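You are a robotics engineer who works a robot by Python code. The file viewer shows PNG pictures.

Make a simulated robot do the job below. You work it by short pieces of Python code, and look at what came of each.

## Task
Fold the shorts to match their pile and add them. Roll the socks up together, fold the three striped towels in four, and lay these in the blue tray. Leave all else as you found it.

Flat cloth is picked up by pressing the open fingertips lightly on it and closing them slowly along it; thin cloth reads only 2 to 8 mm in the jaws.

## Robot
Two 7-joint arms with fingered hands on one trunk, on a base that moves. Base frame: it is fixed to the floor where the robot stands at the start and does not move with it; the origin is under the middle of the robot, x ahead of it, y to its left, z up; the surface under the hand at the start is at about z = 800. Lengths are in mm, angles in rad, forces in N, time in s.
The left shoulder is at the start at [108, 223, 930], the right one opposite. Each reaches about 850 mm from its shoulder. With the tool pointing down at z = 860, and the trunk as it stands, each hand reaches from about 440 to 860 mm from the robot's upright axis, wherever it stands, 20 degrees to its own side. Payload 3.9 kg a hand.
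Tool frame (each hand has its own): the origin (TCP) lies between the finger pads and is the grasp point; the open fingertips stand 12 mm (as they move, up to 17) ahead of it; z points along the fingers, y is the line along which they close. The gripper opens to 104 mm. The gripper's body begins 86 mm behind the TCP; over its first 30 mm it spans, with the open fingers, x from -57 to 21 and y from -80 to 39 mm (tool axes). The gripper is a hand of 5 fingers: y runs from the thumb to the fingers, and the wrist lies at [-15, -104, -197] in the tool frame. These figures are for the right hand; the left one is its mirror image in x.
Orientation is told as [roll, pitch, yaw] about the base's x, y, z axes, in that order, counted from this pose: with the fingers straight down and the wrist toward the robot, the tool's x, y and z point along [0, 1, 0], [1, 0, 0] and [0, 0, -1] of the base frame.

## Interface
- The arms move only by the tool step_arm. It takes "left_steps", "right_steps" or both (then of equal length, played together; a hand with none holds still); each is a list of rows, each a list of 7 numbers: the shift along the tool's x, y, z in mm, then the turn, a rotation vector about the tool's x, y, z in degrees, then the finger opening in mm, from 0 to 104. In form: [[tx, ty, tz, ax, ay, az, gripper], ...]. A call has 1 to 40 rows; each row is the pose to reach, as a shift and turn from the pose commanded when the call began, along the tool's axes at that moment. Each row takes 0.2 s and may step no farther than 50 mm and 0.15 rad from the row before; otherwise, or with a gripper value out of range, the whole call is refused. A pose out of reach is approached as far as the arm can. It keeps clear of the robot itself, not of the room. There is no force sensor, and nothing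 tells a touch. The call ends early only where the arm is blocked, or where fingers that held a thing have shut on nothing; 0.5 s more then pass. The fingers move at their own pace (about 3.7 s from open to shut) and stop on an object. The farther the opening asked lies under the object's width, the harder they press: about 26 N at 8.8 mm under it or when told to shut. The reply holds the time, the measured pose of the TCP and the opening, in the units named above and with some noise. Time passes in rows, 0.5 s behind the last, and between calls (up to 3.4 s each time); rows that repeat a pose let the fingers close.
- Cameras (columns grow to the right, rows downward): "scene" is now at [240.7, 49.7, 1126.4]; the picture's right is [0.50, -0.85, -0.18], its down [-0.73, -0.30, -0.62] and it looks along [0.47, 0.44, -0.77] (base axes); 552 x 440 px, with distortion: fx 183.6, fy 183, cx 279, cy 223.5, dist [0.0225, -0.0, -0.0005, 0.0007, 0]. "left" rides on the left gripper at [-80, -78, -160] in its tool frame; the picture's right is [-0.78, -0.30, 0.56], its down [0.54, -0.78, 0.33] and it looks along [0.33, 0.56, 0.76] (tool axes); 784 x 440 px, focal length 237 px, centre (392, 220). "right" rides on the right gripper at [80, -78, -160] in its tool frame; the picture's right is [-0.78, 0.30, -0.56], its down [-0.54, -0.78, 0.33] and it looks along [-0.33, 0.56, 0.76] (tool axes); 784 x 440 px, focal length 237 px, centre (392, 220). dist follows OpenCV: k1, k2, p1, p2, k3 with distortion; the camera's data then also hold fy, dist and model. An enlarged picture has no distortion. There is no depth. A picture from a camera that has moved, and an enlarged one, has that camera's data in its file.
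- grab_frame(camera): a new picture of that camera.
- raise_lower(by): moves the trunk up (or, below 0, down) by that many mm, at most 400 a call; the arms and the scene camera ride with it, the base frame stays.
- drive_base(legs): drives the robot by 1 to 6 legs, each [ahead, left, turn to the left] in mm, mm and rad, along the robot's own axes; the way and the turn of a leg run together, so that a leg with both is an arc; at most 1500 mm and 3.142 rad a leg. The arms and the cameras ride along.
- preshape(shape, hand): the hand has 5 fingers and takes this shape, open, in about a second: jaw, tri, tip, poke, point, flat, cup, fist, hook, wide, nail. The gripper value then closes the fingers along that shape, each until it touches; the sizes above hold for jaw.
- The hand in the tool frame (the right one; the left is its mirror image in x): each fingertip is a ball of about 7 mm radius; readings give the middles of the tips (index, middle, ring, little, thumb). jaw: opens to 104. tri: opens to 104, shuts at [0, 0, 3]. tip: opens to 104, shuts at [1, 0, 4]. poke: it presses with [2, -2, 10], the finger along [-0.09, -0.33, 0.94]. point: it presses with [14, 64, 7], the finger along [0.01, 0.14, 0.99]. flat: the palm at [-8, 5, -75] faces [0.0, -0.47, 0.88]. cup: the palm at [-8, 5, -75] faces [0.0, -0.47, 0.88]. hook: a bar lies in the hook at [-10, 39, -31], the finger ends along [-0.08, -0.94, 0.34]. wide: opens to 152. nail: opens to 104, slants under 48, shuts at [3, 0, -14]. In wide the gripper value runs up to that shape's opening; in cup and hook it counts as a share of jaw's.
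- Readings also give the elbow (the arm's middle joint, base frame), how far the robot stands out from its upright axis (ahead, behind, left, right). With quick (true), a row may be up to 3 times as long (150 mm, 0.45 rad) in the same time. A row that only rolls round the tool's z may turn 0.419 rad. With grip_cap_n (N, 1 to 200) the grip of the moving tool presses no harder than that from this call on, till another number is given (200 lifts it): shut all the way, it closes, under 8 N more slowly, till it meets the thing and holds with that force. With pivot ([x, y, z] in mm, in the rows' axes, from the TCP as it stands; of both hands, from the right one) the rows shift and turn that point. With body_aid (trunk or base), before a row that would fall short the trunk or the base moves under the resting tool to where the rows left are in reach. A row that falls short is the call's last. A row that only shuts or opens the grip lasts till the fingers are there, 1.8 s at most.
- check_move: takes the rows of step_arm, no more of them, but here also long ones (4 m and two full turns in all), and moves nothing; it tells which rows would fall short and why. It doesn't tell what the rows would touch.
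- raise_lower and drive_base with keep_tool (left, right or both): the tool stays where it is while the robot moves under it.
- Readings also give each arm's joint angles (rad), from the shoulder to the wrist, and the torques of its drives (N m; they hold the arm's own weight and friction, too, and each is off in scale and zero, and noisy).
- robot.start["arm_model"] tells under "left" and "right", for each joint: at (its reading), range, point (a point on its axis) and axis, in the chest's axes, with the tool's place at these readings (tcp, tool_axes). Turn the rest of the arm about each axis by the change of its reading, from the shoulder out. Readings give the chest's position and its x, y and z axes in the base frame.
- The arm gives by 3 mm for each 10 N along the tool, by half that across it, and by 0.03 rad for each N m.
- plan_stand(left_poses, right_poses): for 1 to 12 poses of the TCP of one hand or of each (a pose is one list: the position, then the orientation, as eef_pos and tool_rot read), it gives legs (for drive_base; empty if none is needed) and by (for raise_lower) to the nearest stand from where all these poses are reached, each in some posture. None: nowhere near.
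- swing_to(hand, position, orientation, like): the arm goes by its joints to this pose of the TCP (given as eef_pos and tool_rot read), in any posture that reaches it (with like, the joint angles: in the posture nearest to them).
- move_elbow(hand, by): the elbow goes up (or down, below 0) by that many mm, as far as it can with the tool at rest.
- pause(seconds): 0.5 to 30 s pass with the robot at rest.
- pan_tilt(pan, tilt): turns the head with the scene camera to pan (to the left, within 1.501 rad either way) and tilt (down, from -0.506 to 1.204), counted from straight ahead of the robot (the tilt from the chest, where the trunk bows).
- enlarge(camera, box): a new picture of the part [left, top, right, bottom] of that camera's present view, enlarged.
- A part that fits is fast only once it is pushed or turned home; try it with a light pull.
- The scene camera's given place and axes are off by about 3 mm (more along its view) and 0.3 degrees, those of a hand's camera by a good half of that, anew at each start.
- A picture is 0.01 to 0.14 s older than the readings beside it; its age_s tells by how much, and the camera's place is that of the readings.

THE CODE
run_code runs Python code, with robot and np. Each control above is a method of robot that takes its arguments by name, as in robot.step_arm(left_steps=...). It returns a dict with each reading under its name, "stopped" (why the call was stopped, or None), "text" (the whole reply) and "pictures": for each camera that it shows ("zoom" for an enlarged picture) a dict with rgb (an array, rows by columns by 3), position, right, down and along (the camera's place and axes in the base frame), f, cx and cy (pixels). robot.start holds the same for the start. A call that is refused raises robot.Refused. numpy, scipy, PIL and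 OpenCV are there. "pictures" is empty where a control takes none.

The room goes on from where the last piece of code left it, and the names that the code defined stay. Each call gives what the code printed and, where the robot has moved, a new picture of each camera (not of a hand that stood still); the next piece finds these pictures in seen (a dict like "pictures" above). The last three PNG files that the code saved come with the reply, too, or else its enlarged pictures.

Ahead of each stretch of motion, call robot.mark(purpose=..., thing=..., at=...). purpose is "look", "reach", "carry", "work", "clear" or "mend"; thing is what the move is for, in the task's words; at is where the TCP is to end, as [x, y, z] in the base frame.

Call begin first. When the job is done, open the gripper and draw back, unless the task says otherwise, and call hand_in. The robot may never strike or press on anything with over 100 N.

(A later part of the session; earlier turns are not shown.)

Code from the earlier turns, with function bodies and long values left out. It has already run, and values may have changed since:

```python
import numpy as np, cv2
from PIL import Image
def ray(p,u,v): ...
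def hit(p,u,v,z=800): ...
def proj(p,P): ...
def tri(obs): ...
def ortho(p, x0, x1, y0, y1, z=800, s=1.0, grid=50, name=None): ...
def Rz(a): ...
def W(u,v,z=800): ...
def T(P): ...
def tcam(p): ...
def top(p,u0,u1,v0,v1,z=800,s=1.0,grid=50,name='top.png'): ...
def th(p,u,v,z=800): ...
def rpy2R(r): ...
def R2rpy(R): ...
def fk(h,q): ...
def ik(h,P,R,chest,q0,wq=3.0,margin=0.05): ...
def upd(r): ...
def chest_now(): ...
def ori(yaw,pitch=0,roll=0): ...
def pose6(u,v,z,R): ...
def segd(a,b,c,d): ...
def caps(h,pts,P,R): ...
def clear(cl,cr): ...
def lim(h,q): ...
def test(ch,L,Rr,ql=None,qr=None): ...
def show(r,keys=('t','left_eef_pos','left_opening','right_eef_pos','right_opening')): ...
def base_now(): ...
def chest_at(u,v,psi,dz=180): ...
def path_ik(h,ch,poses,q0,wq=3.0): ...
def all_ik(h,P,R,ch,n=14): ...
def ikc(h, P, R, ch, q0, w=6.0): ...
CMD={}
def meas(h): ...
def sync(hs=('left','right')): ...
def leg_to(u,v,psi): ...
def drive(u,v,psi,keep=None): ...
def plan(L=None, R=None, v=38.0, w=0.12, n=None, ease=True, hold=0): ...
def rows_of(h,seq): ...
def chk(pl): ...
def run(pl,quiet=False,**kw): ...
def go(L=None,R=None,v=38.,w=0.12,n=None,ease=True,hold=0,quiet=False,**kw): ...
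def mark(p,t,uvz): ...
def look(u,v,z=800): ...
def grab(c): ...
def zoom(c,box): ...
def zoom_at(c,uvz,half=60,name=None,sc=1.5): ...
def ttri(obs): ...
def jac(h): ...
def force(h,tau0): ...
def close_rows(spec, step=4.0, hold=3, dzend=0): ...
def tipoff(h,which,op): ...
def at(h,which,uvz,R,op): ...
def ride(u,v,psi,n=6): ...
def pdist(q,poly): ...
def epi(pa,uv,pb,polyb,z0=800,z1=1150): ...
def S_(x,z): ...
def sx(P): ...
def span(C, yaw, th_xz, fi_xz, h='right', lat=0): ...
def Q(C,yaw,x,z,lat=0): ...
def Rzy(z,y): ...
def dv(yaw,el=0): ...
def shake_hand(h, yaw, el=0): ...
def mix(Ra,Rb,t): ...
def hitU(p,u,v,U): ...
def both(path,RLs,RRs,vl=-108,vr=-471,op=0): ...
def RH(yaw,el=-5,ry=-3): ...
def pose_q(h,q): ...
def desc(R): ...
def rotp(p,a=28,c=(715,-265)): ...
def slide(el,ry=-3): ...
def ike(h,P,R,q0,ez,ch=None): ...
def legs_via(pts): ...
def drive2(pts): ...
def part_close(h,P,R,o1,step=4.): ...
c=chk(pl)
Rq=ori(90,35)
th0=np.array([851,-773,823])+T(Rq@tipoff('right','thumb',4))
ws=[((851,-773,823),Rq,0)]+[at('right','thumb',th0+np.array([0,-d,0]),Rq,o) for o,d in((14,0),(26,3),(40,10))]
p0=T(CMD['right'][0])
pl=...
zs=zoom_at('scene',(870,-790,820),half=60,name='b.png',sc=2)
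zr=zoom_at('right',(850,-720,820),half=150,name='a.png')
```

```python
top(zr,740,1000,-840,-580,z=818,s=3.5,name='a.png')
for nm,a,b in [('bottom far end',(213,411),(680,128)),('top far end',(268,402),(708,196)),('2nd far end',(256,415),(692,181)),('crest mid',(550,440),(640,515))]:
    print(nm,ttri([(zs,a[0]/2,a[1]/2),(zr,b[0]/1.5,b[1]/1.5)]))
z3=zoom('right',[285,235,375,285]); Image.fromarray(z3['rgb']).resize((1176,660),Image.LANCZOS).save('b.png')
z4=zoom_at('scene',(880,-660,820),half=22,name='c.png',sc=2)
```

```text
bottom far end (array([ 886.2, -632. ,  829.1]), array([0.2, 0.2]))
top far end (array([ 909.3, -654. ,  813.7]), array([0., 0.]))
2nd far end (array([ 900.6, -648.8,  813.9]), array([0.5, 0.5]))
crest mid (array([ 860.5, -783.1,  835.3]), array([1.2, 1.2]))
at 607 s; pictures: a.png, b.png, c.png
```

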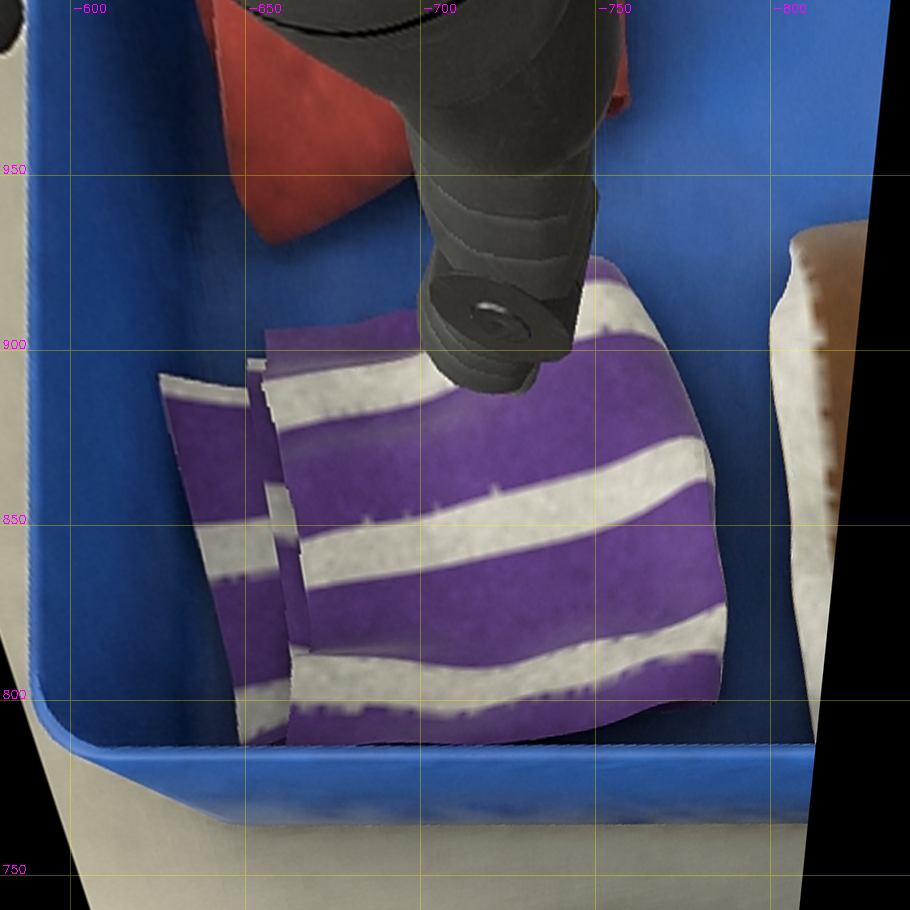

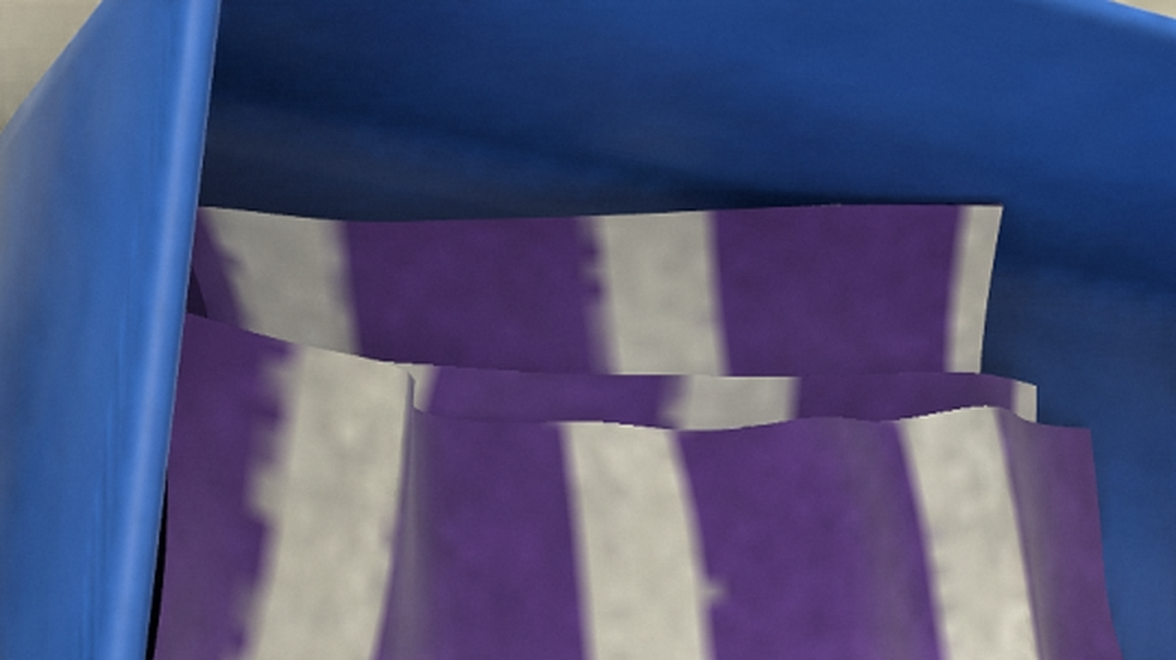

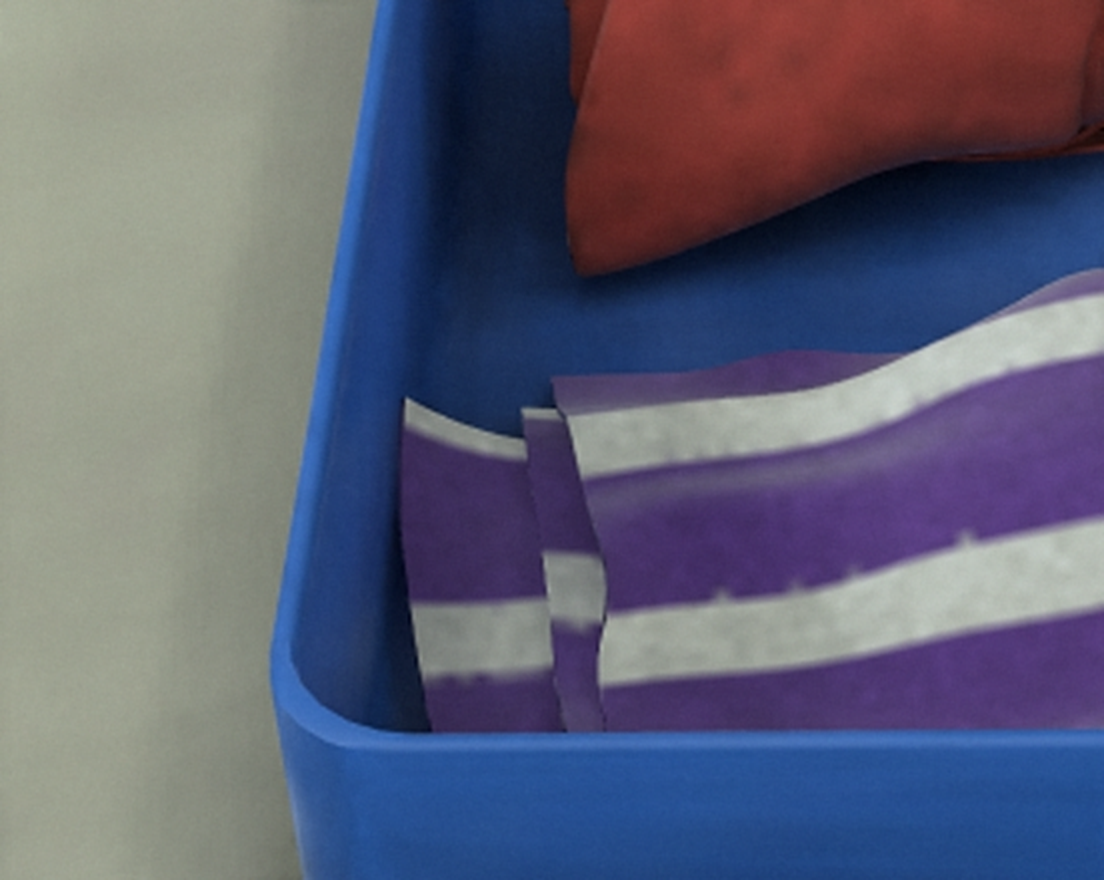

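```python
ride(212,300,0)
mark('reach','teal striped towel',(706,588,970))
drive(212,300,0)
look(920,430)
zs=zoom_at('scene',(950,490,810),half=42,name='b.png',sc=2)
zl=zoom_at('left',(930,490,810),half=130,name='a.png')
zr=zoom_at('right',(930,490,810),half=80,name='c.png')
```

```text
[ 181.4 -533.3] [array([ 608.9, -147.6,  969.8]), array([ 778.3, -565.7, 1000. ])]
[ 171.8 -324.7] [array([619.9,  36.9, 969.8]), array([ 766.1, -389.8, 1000. ])]
[ 173.7 -115.8] [array([641. , 220.6, 969.8]), array([ 763.5, -213.5, 1000. ])]
[187.2  92.6] [array([672.2, 402.8, 969.8]), array([ 770.7,  -37.3, 1000. ])]
[212. 300.] [array([713.4, 583.1, 969.8]), array([ 787.5,  138.2, 1000. ])]
t=613.1 | L [708.4 587.2 970.2] op 46.0 | R [ 782.8  142.5 1000. ] op 53.5
base [209.  302.3   0. ]
at 614 s; pictures: scene, right, left, b.png, a.png, c.png
```

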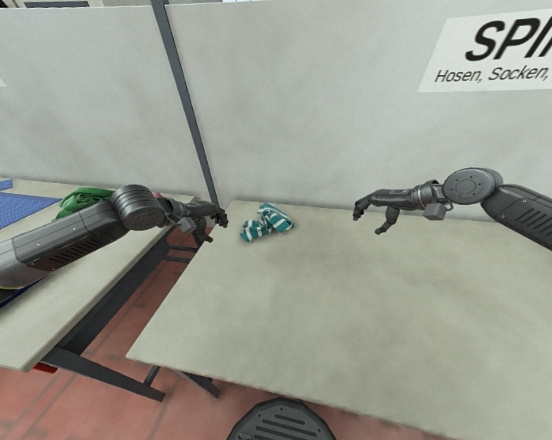

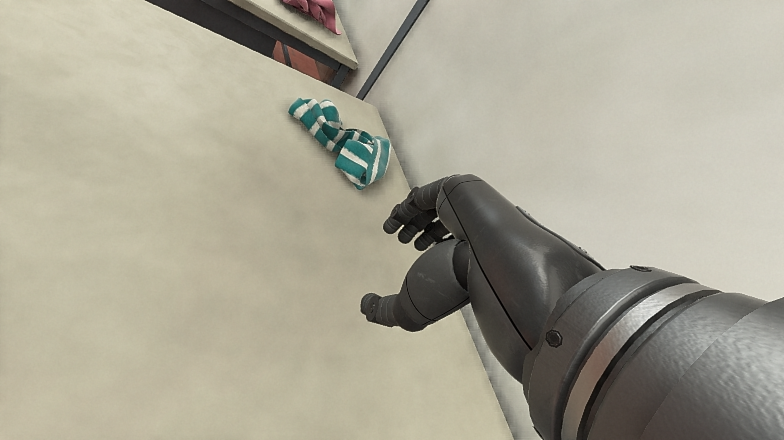

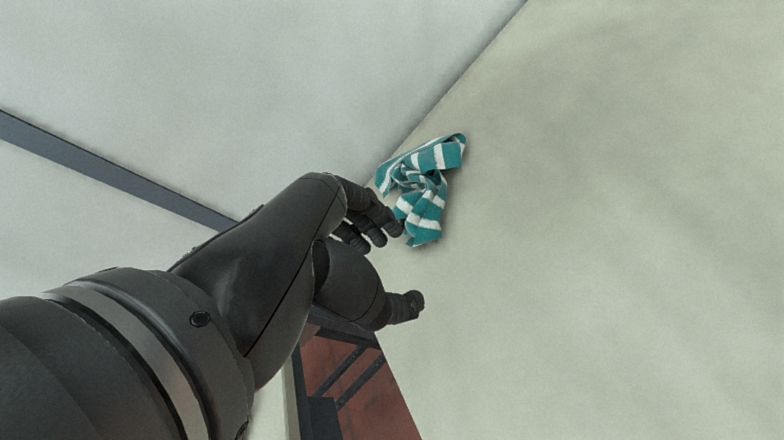

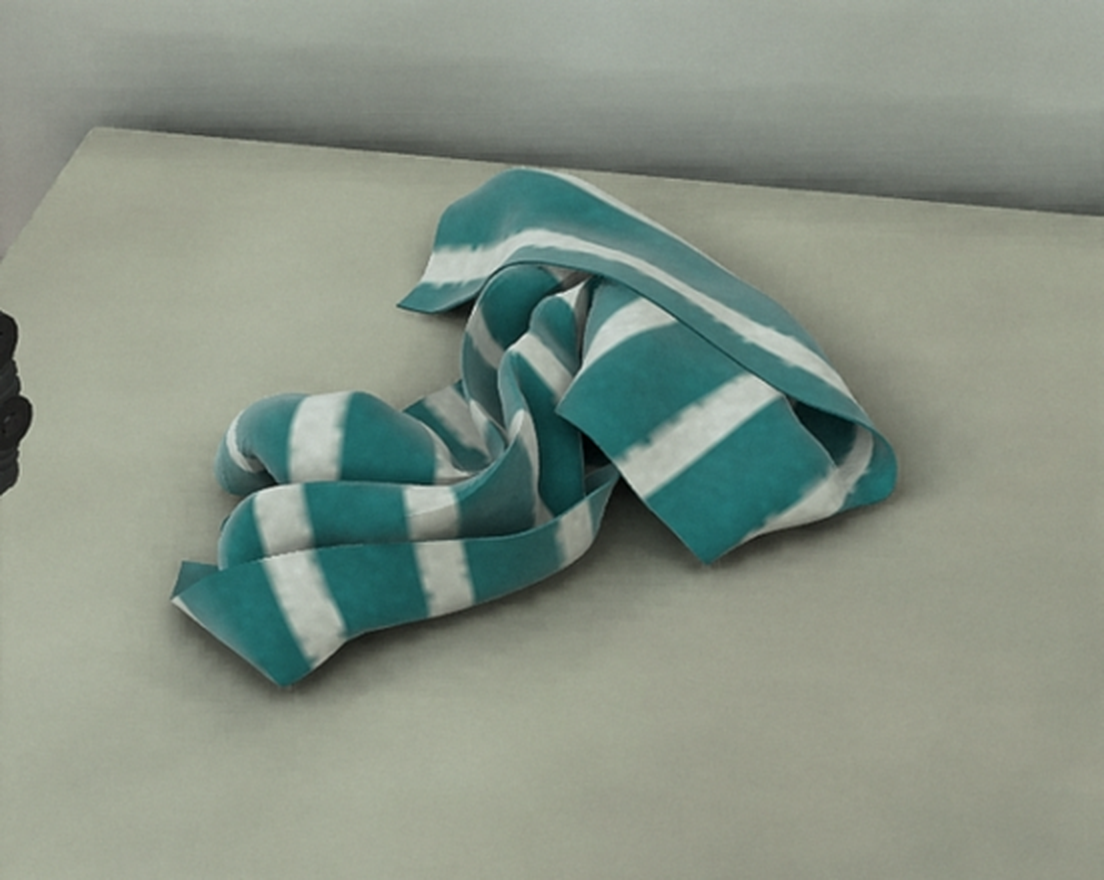

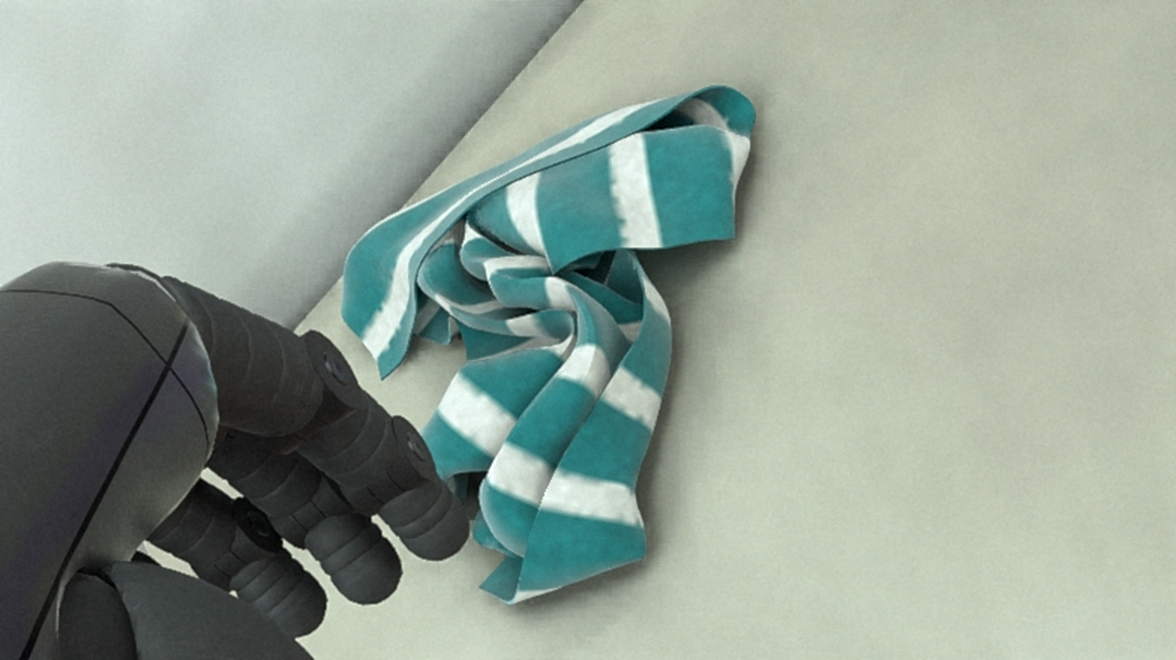

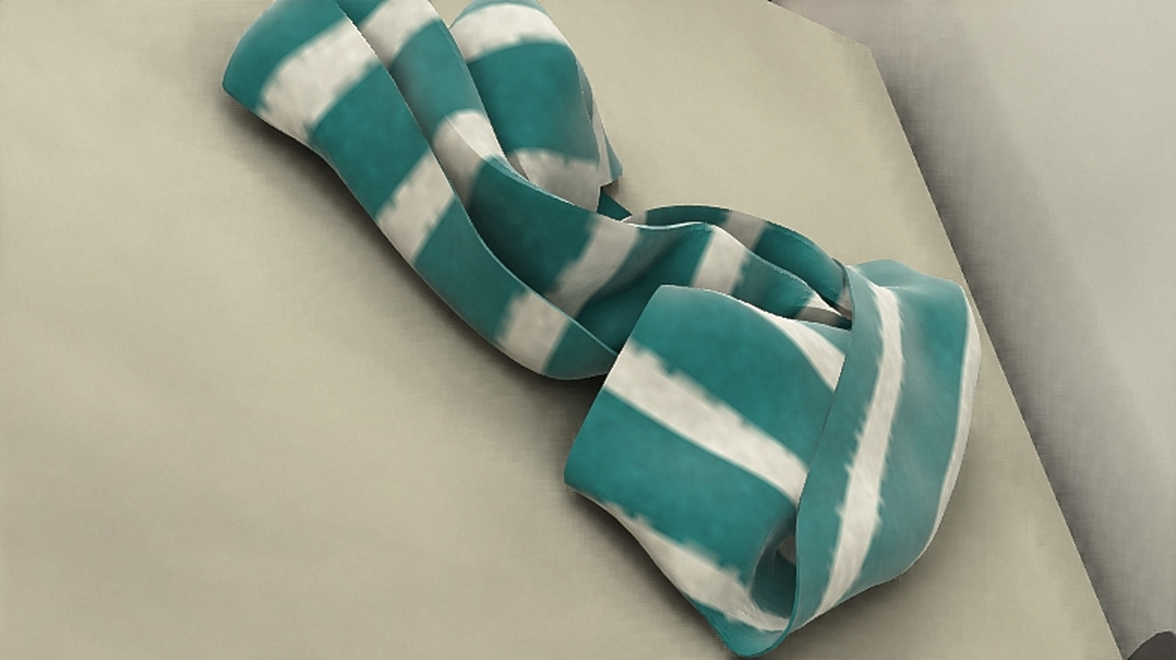

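```python
for nm,o in [('A',[(zs,398/2,305/2),(zl,383/1.5,378/1.5)]),('Btip',[(zs,184/2,562/2),(zl,480/1.5,587/1.5)]),('Bwhite',[(zs,172/2,599/2),(zl,510/1.5,603/1.5)]),('nearfold',[(zs,283/2,686/2),(zl,644/1.5,558/1.5),(zr,224/1.5,88/1.5)]),('rfold',[(zs,708/2,565/2),(zl,734/1.5,238/1.5),(zr,567/1.5,483/1.5)]),('rfold2',[(zs,557/2,410/2),(zl,553/1.5,272/1.5),(zr,661/1.5,287/1.5)]),('edge w1',[(zs,262/2,560/2),(zl,540/1.5,508/1.5)]),('edge w2',[(zs,414/2,543/2),(zl,599/1.5,400/1.5),(zr,432/1.5,148/1.5)])]:
    print(nm,ttri(o))
zs2=zoom_at('scene',(860,570,820),half=18,name='b.png',sc=2)
zl2=zoom_at('left',(860,570,820),half=50,name='a.png')
zr2=zoom_at('right',(860,570,820),half=50,name='c.png')
```

```text
A (array([1018.8,  565.7,  815.3]), array([0.5, 0.5]))
Btip (array([869. , 596.8, 817.2]), array([0.5, 0.5]))
Bwhite (array([845.2, 591.3, 824. ]), array([0.8, 0.8]))
nearfold (array([825.5, 547.9, 810.7]), array([1.7, 1.3, 0.6]))
rfold (array([904.9, 426.7, 808.8]), array([0.8, 0.7, 0.4]))
rfold2 (array([936.2, 484.1, 841.1]), array([1. , 1.1, 2. ]))
edge w1 (array([844.5, 558.1, 846.4]), array([0.5, 0.5]))
edge w2 (array([869.2, 515.4, 837.5]), array([1.1, 0.8, 0.5]))
at 614 s; pictures: b.png, a.png, c.png
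```

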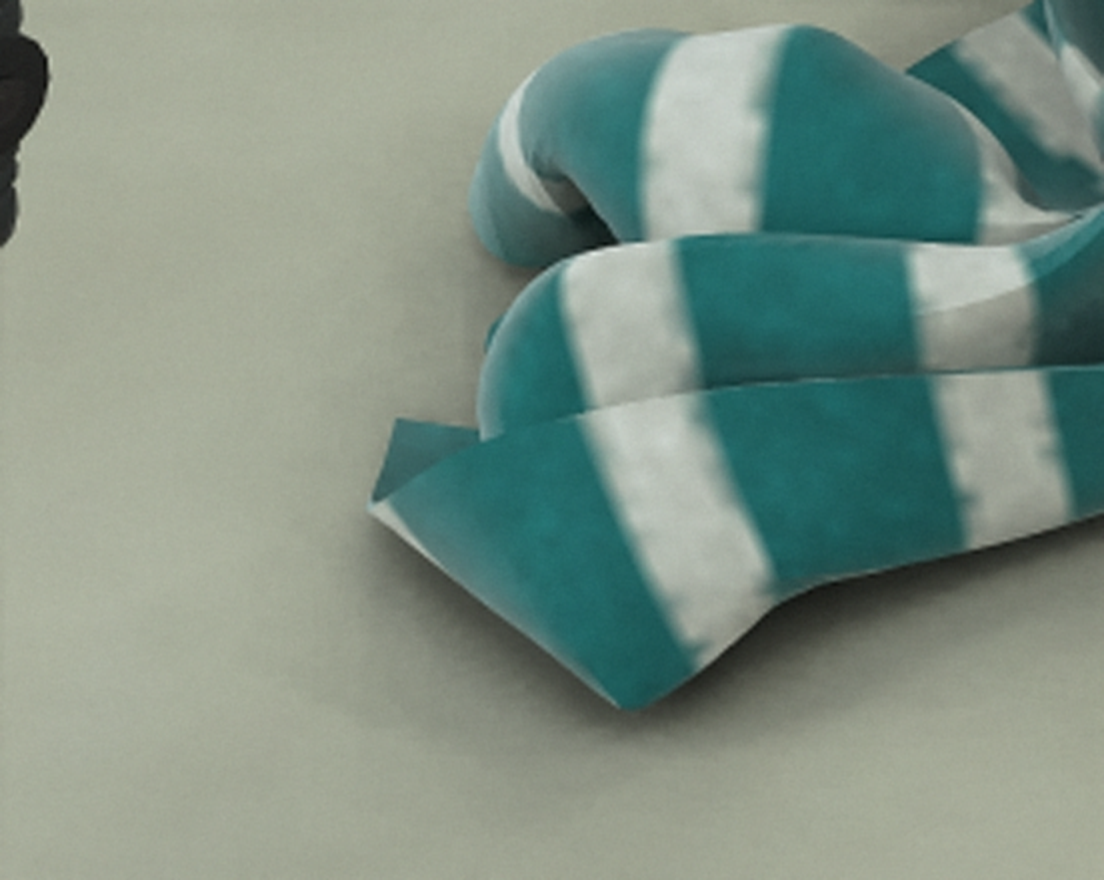

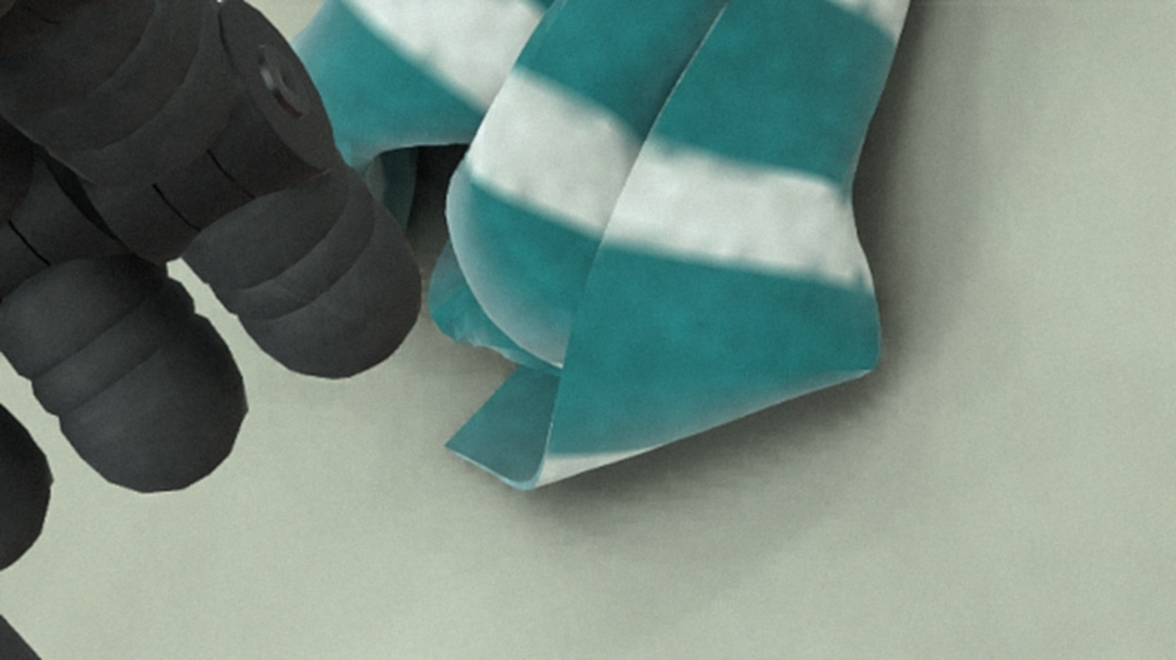

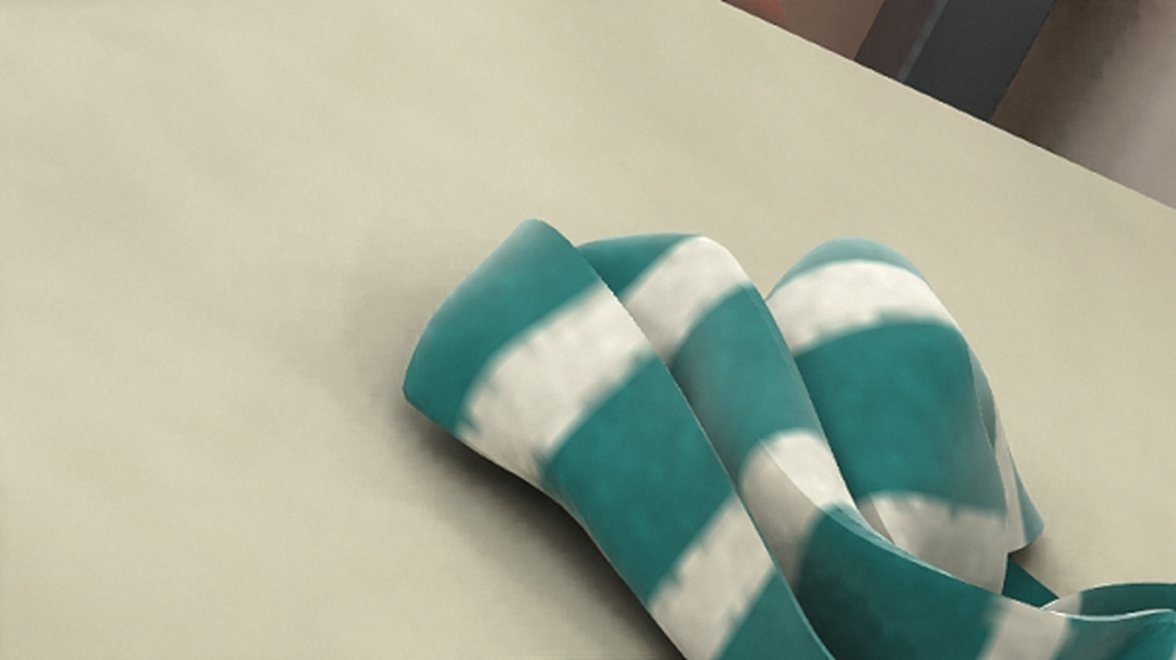

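```python
for nm,o in [('tip',[(zs2,398/2,418/2),(zl2,446/1.5,447/1.5)]),('nose',[(zs2,369/2,505/2),(zl2,530/1.5,488/1.5)]),('lobe',[(zs2,487/2,338/2),(zl2,440/1.5,328/1.5)]),('bump w1',[(zs2,563/2,265/2),(zl2,468/1.5,170/1.5),(zr2,700/1.5,236/1.5)]),('edge w1a',[(zs2,580/2,414/2),(zl2,604/1.5,235/1.5),(zr2,604/1.5,283/1.5)]),('nearfold',[(zs2,630/2,708/2),(zl2,874/1.5,368/1.5),(zr2,405/1.5,388/1.5)])]:
    print(nm,ttri(o))
top(zl2,800,920,520,640,z=817,s=7,grid=20,name='a.png')
print(T(zl2['position']))
for z in (815,825,835): print(z,th(zl2,560/1.5,365/1.5,z),th(zl2,490/1.5,315/1.5,z))
```

```text
tip (array([869.4, 597.3, 816.5]), array([0.8, 0.8]))
nose (array([843.2, 590.8, 825.2]), array([0.9, 0.9]))
lobe (array([875.6, 584.5, 828. ]), array([0.7, 0.7]))
bump w1 (array([867. , 565.1, 851.5]), array([2.1, 2. , 1.3]))
edge w1a (array([852.4, 559.4, 838.5]), array([2.5, 1.9, 0.8]))
nearfold (array([824.6, 547.7, 811.8]), array([1.9, 1.3, 0.8]))
[ 579.   550.5 1110.6]
815 [866.2 576.8 815. ] [884.1 579.2 815. ]
825 [856.4 575.9 825. ] [873.8 578.2 825. ]
835 [846.7 575.  835. ] [863.5 577.2 835. ]
at 614 s; pictures: a.png
```

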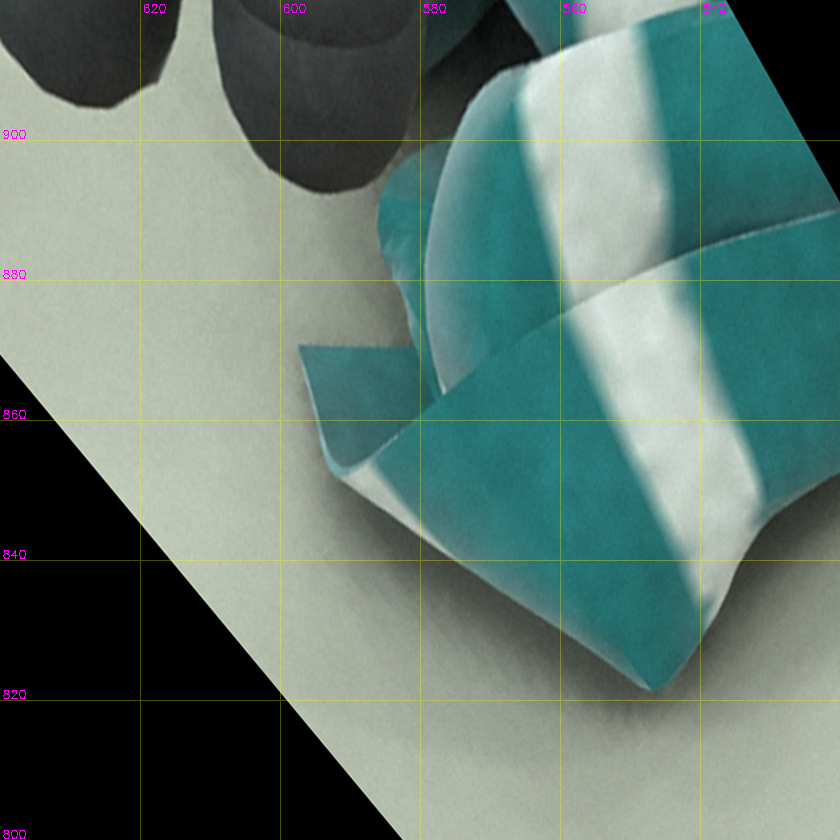

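```python
zs3=zoom_at('scene',(890,505,825),half=20,name='b.png',sc=2)
zl3=zoom_at('left',(890,505,825),half=60,name='a.png')
zr3=zoom_at('right',(890,505,825),half=50,name='c.png')
```

```text
at 614 s; pictures: b.png, a.png, c.png
```

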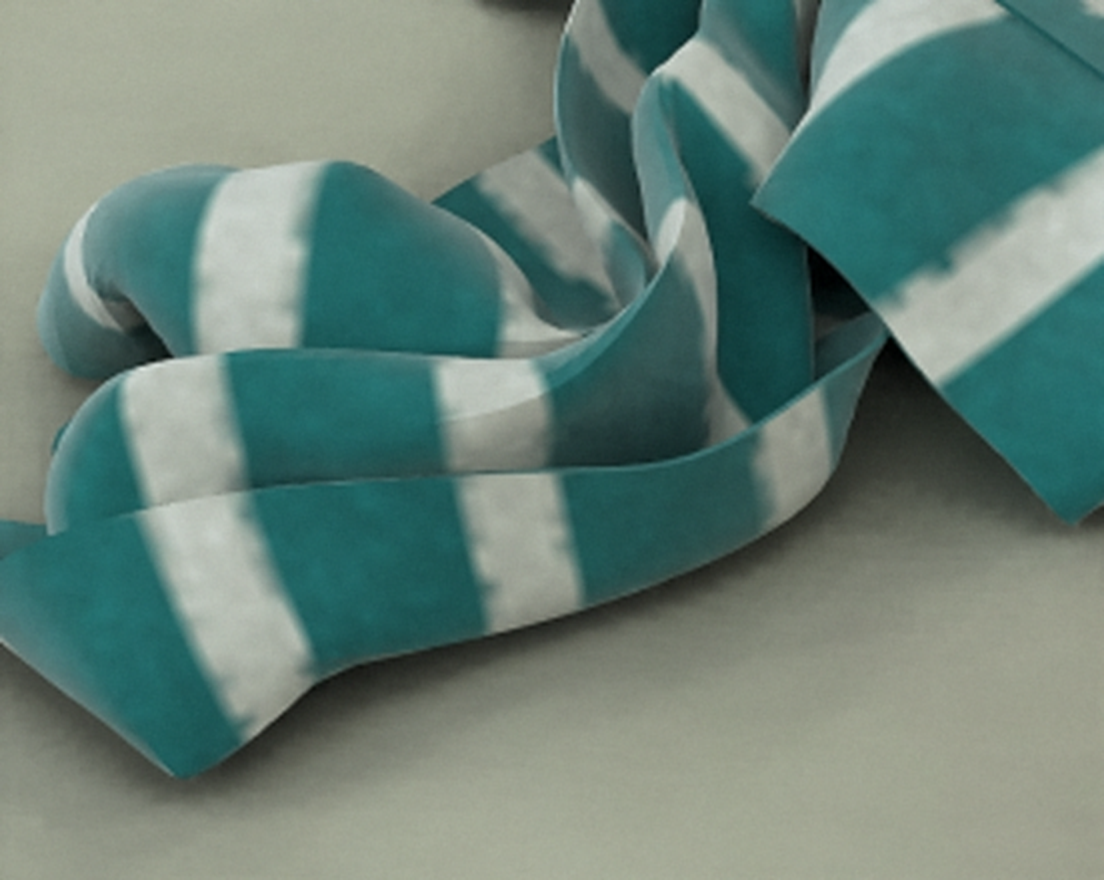

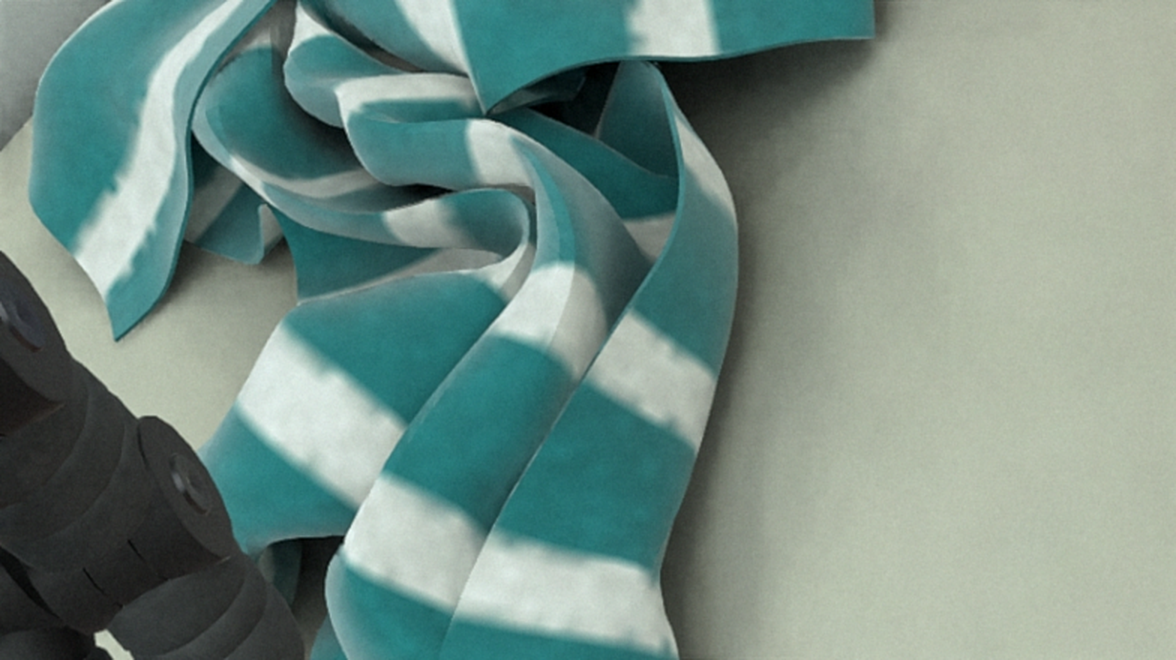

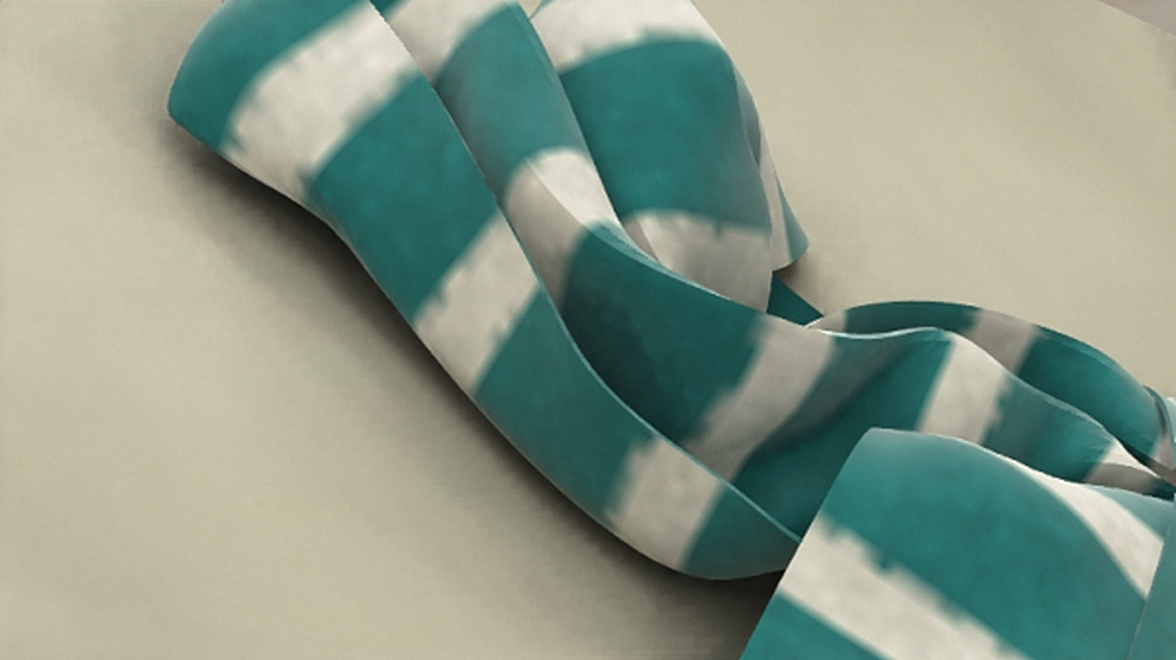

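```python
Rg=ori(0,3)
mark('reach','teal striped towel',(857,576,813))
pl=plan(L=[((830,578,905),ori(-4,5),56),((857,576,862),Rg,56),((857,576,813),Rg,56)],v=26)
c=chk(pl)
if 'short' not in c['text']: run(pl)
zs=zoom_at('scene',(870,560,825),half=25,name='b.png',sc=2)
zr=zoom_at('right',(870,560,825),half=60,name='c.png')
zl=zoom_at('left',(860,570,815),half=110,name='a.png')
```

```text
CHECK: every row is in reach
left fingertips at the last pose, as now bent (base frame): [[597.0, 870.0, 810.0], [590.0, 886.0, 810.0], [584.0, 900.0, 814.0], [579.0, 915.0, 826.0], [538.0, 851.0, 808.0]]
t=617.3 | L [857.1 576.4 814.2] op 55.2 | R [ 782.8  142.7 1000.2] op 53.5
    left meas-cmd [0.1 0.4 1.2] rot [ 0.  -0.1  0. ] q [1.131, 0.705, -1.129, 1.314, 0.78, -0.967, 0.649] elbow [ 469.  726. 1018.]
at 617 s; pictures: scene, left, b.png, c.png, a.png
```

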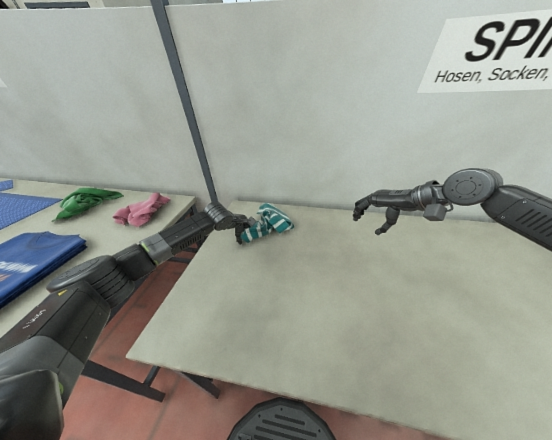

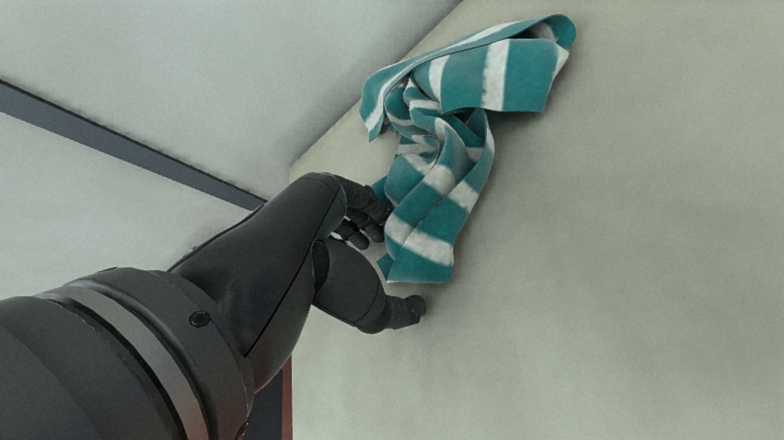

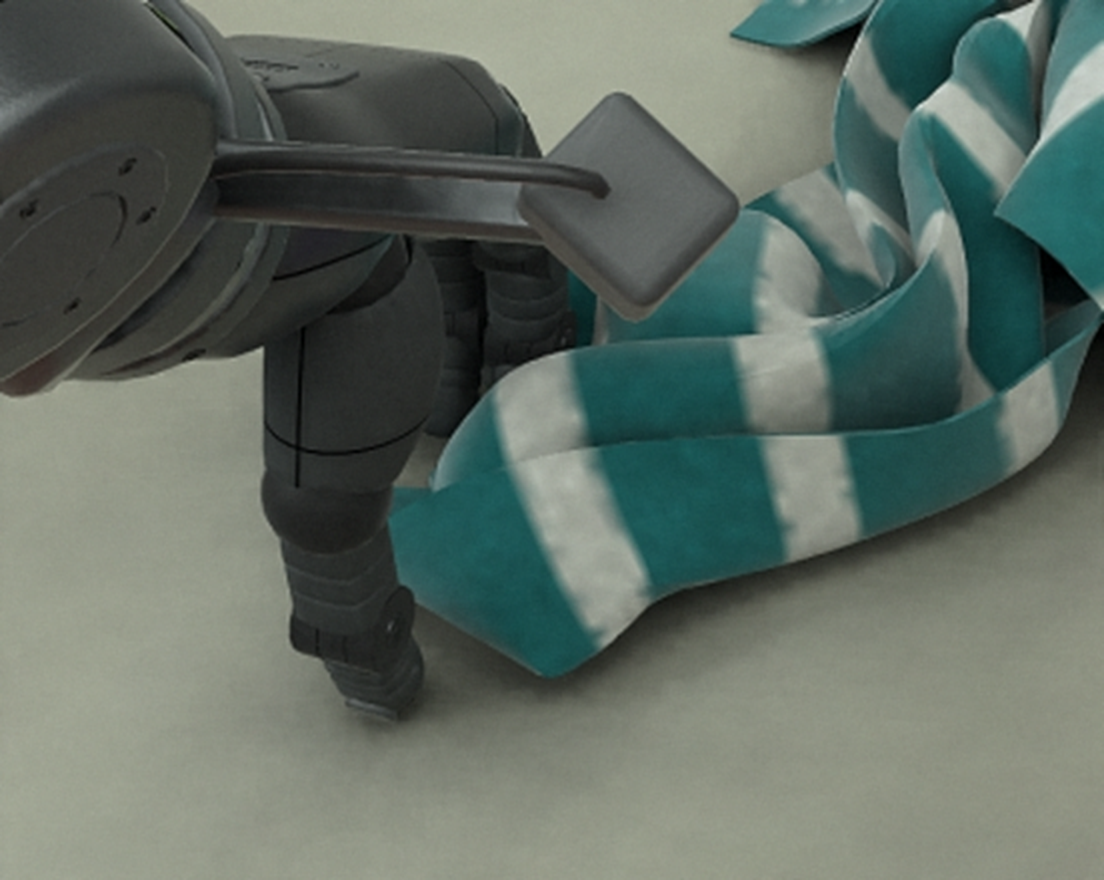

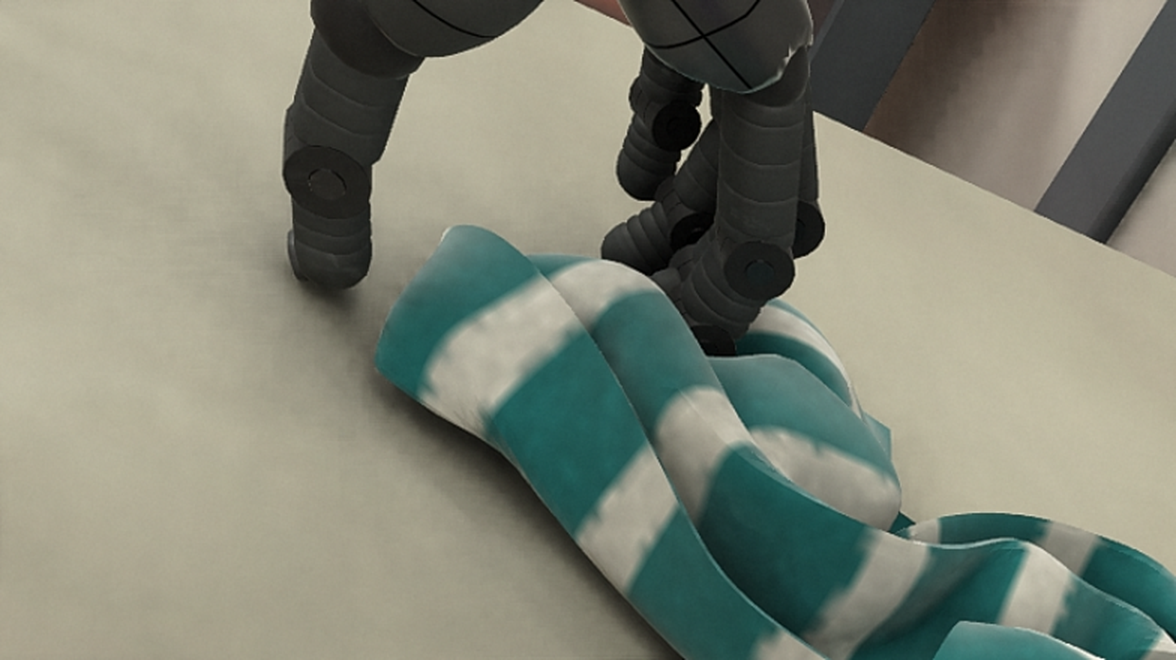

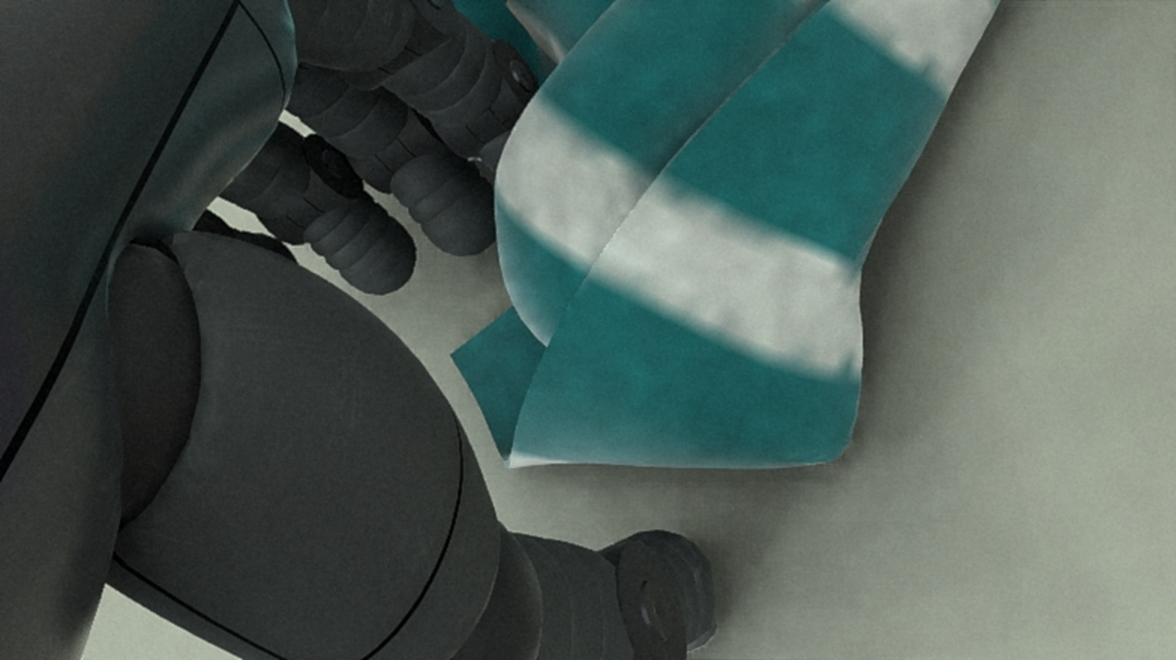

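```python
mark('work','teal striped towel',(857,573,818))
r=run(close_rows({'left':((857,576,816),(857,572,818),Rg)},step=5,hold=3))
zs=zoom_at('scene',(870,560,825),half=25,name='b.png',sc=2)
zl=zoom_at('left',(860,570,815),half=110,name='a.png')
```

```text
t=621.6 | L [857.3 572.3 817.5] op 6.7 | R [ 783.1  143.  1000. ] op 53.5
    left meas-cmd [ 0.3  0.3 -0.5] rot [ 0.  -0.1  0. ] q [1.136, 0.7, -1.129, 1.323, 0.775, -0.983, 0.658] elbow [ 470.8  725.2 1018. ]
at 622 s; pictures: scene, left, b.png, a.png
```

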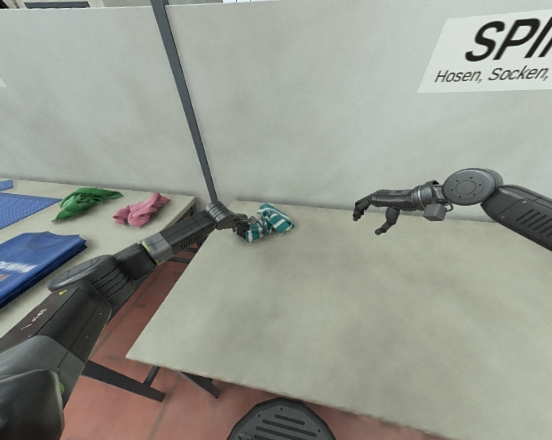

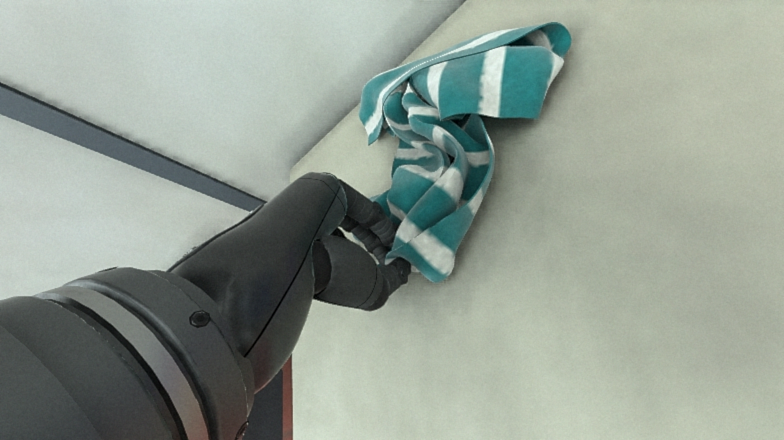

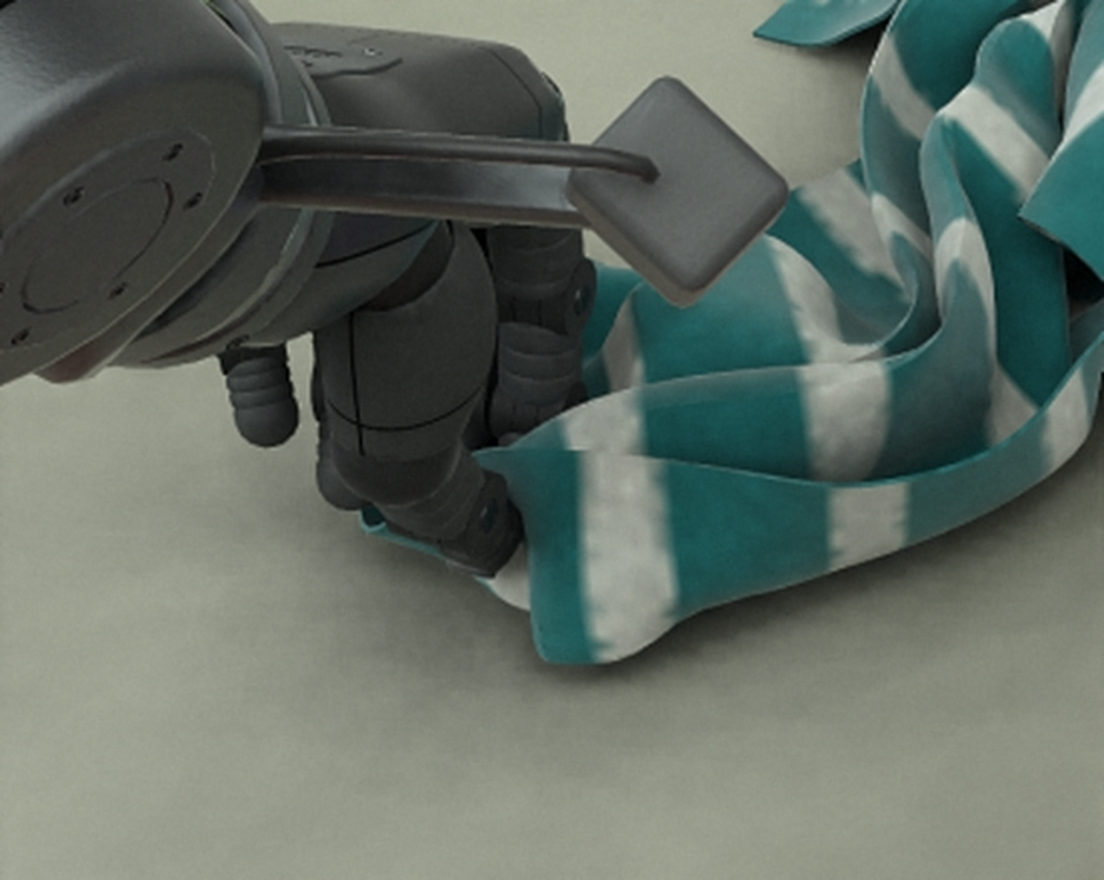

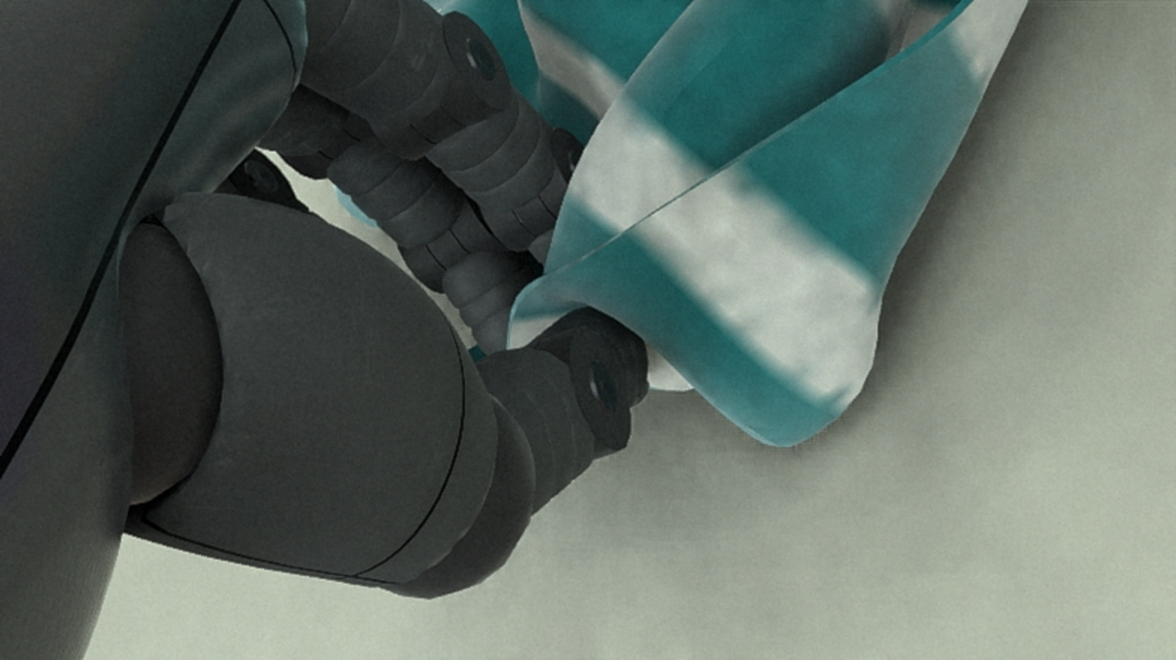

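```python
mark('carry','teal striped towel',(720,400,1420))
pl=plan(L=[((850,560,900),ori(-2,8),0),((810,500,1100),ori(-8,25),0),((760,440,1300),ori(-15,42),0),((720,400,1420),ori(-20,52),0)],v=28)
c=chk(pl)
if 'short' not in c['text']: run(pl)
look(720,380,1100)
zs=zoom_at('scene',(720,400,1150),half=150,name='b.png',sc=2)
```

```text
CHECK: every row is in reach
left fingertips at the last pose, as now bent (base frame): [[518.0, 643.0, 1425.0], [515.0, 659.0, 1425.0], [510.0, 677.0, 1423.0], [501.0, 691.0, 1433.0], [506.0, 647.0, 1416.0]]
t=628.2 | L [ 719.5  401.1 1419.9] op 5.5 | R [783.  142.7 999.9] op 53.5
    left meas-cmd [-0.5  1.1 -0.1] rot [-0.   0.1  0. ] q [1.946, 0.571, -0.787, 1.778, 0.885, -1.356, 0.738] elbow [ 503.   693.3 1235. ]
at 631 s; pictures: scene, left, b.png
```

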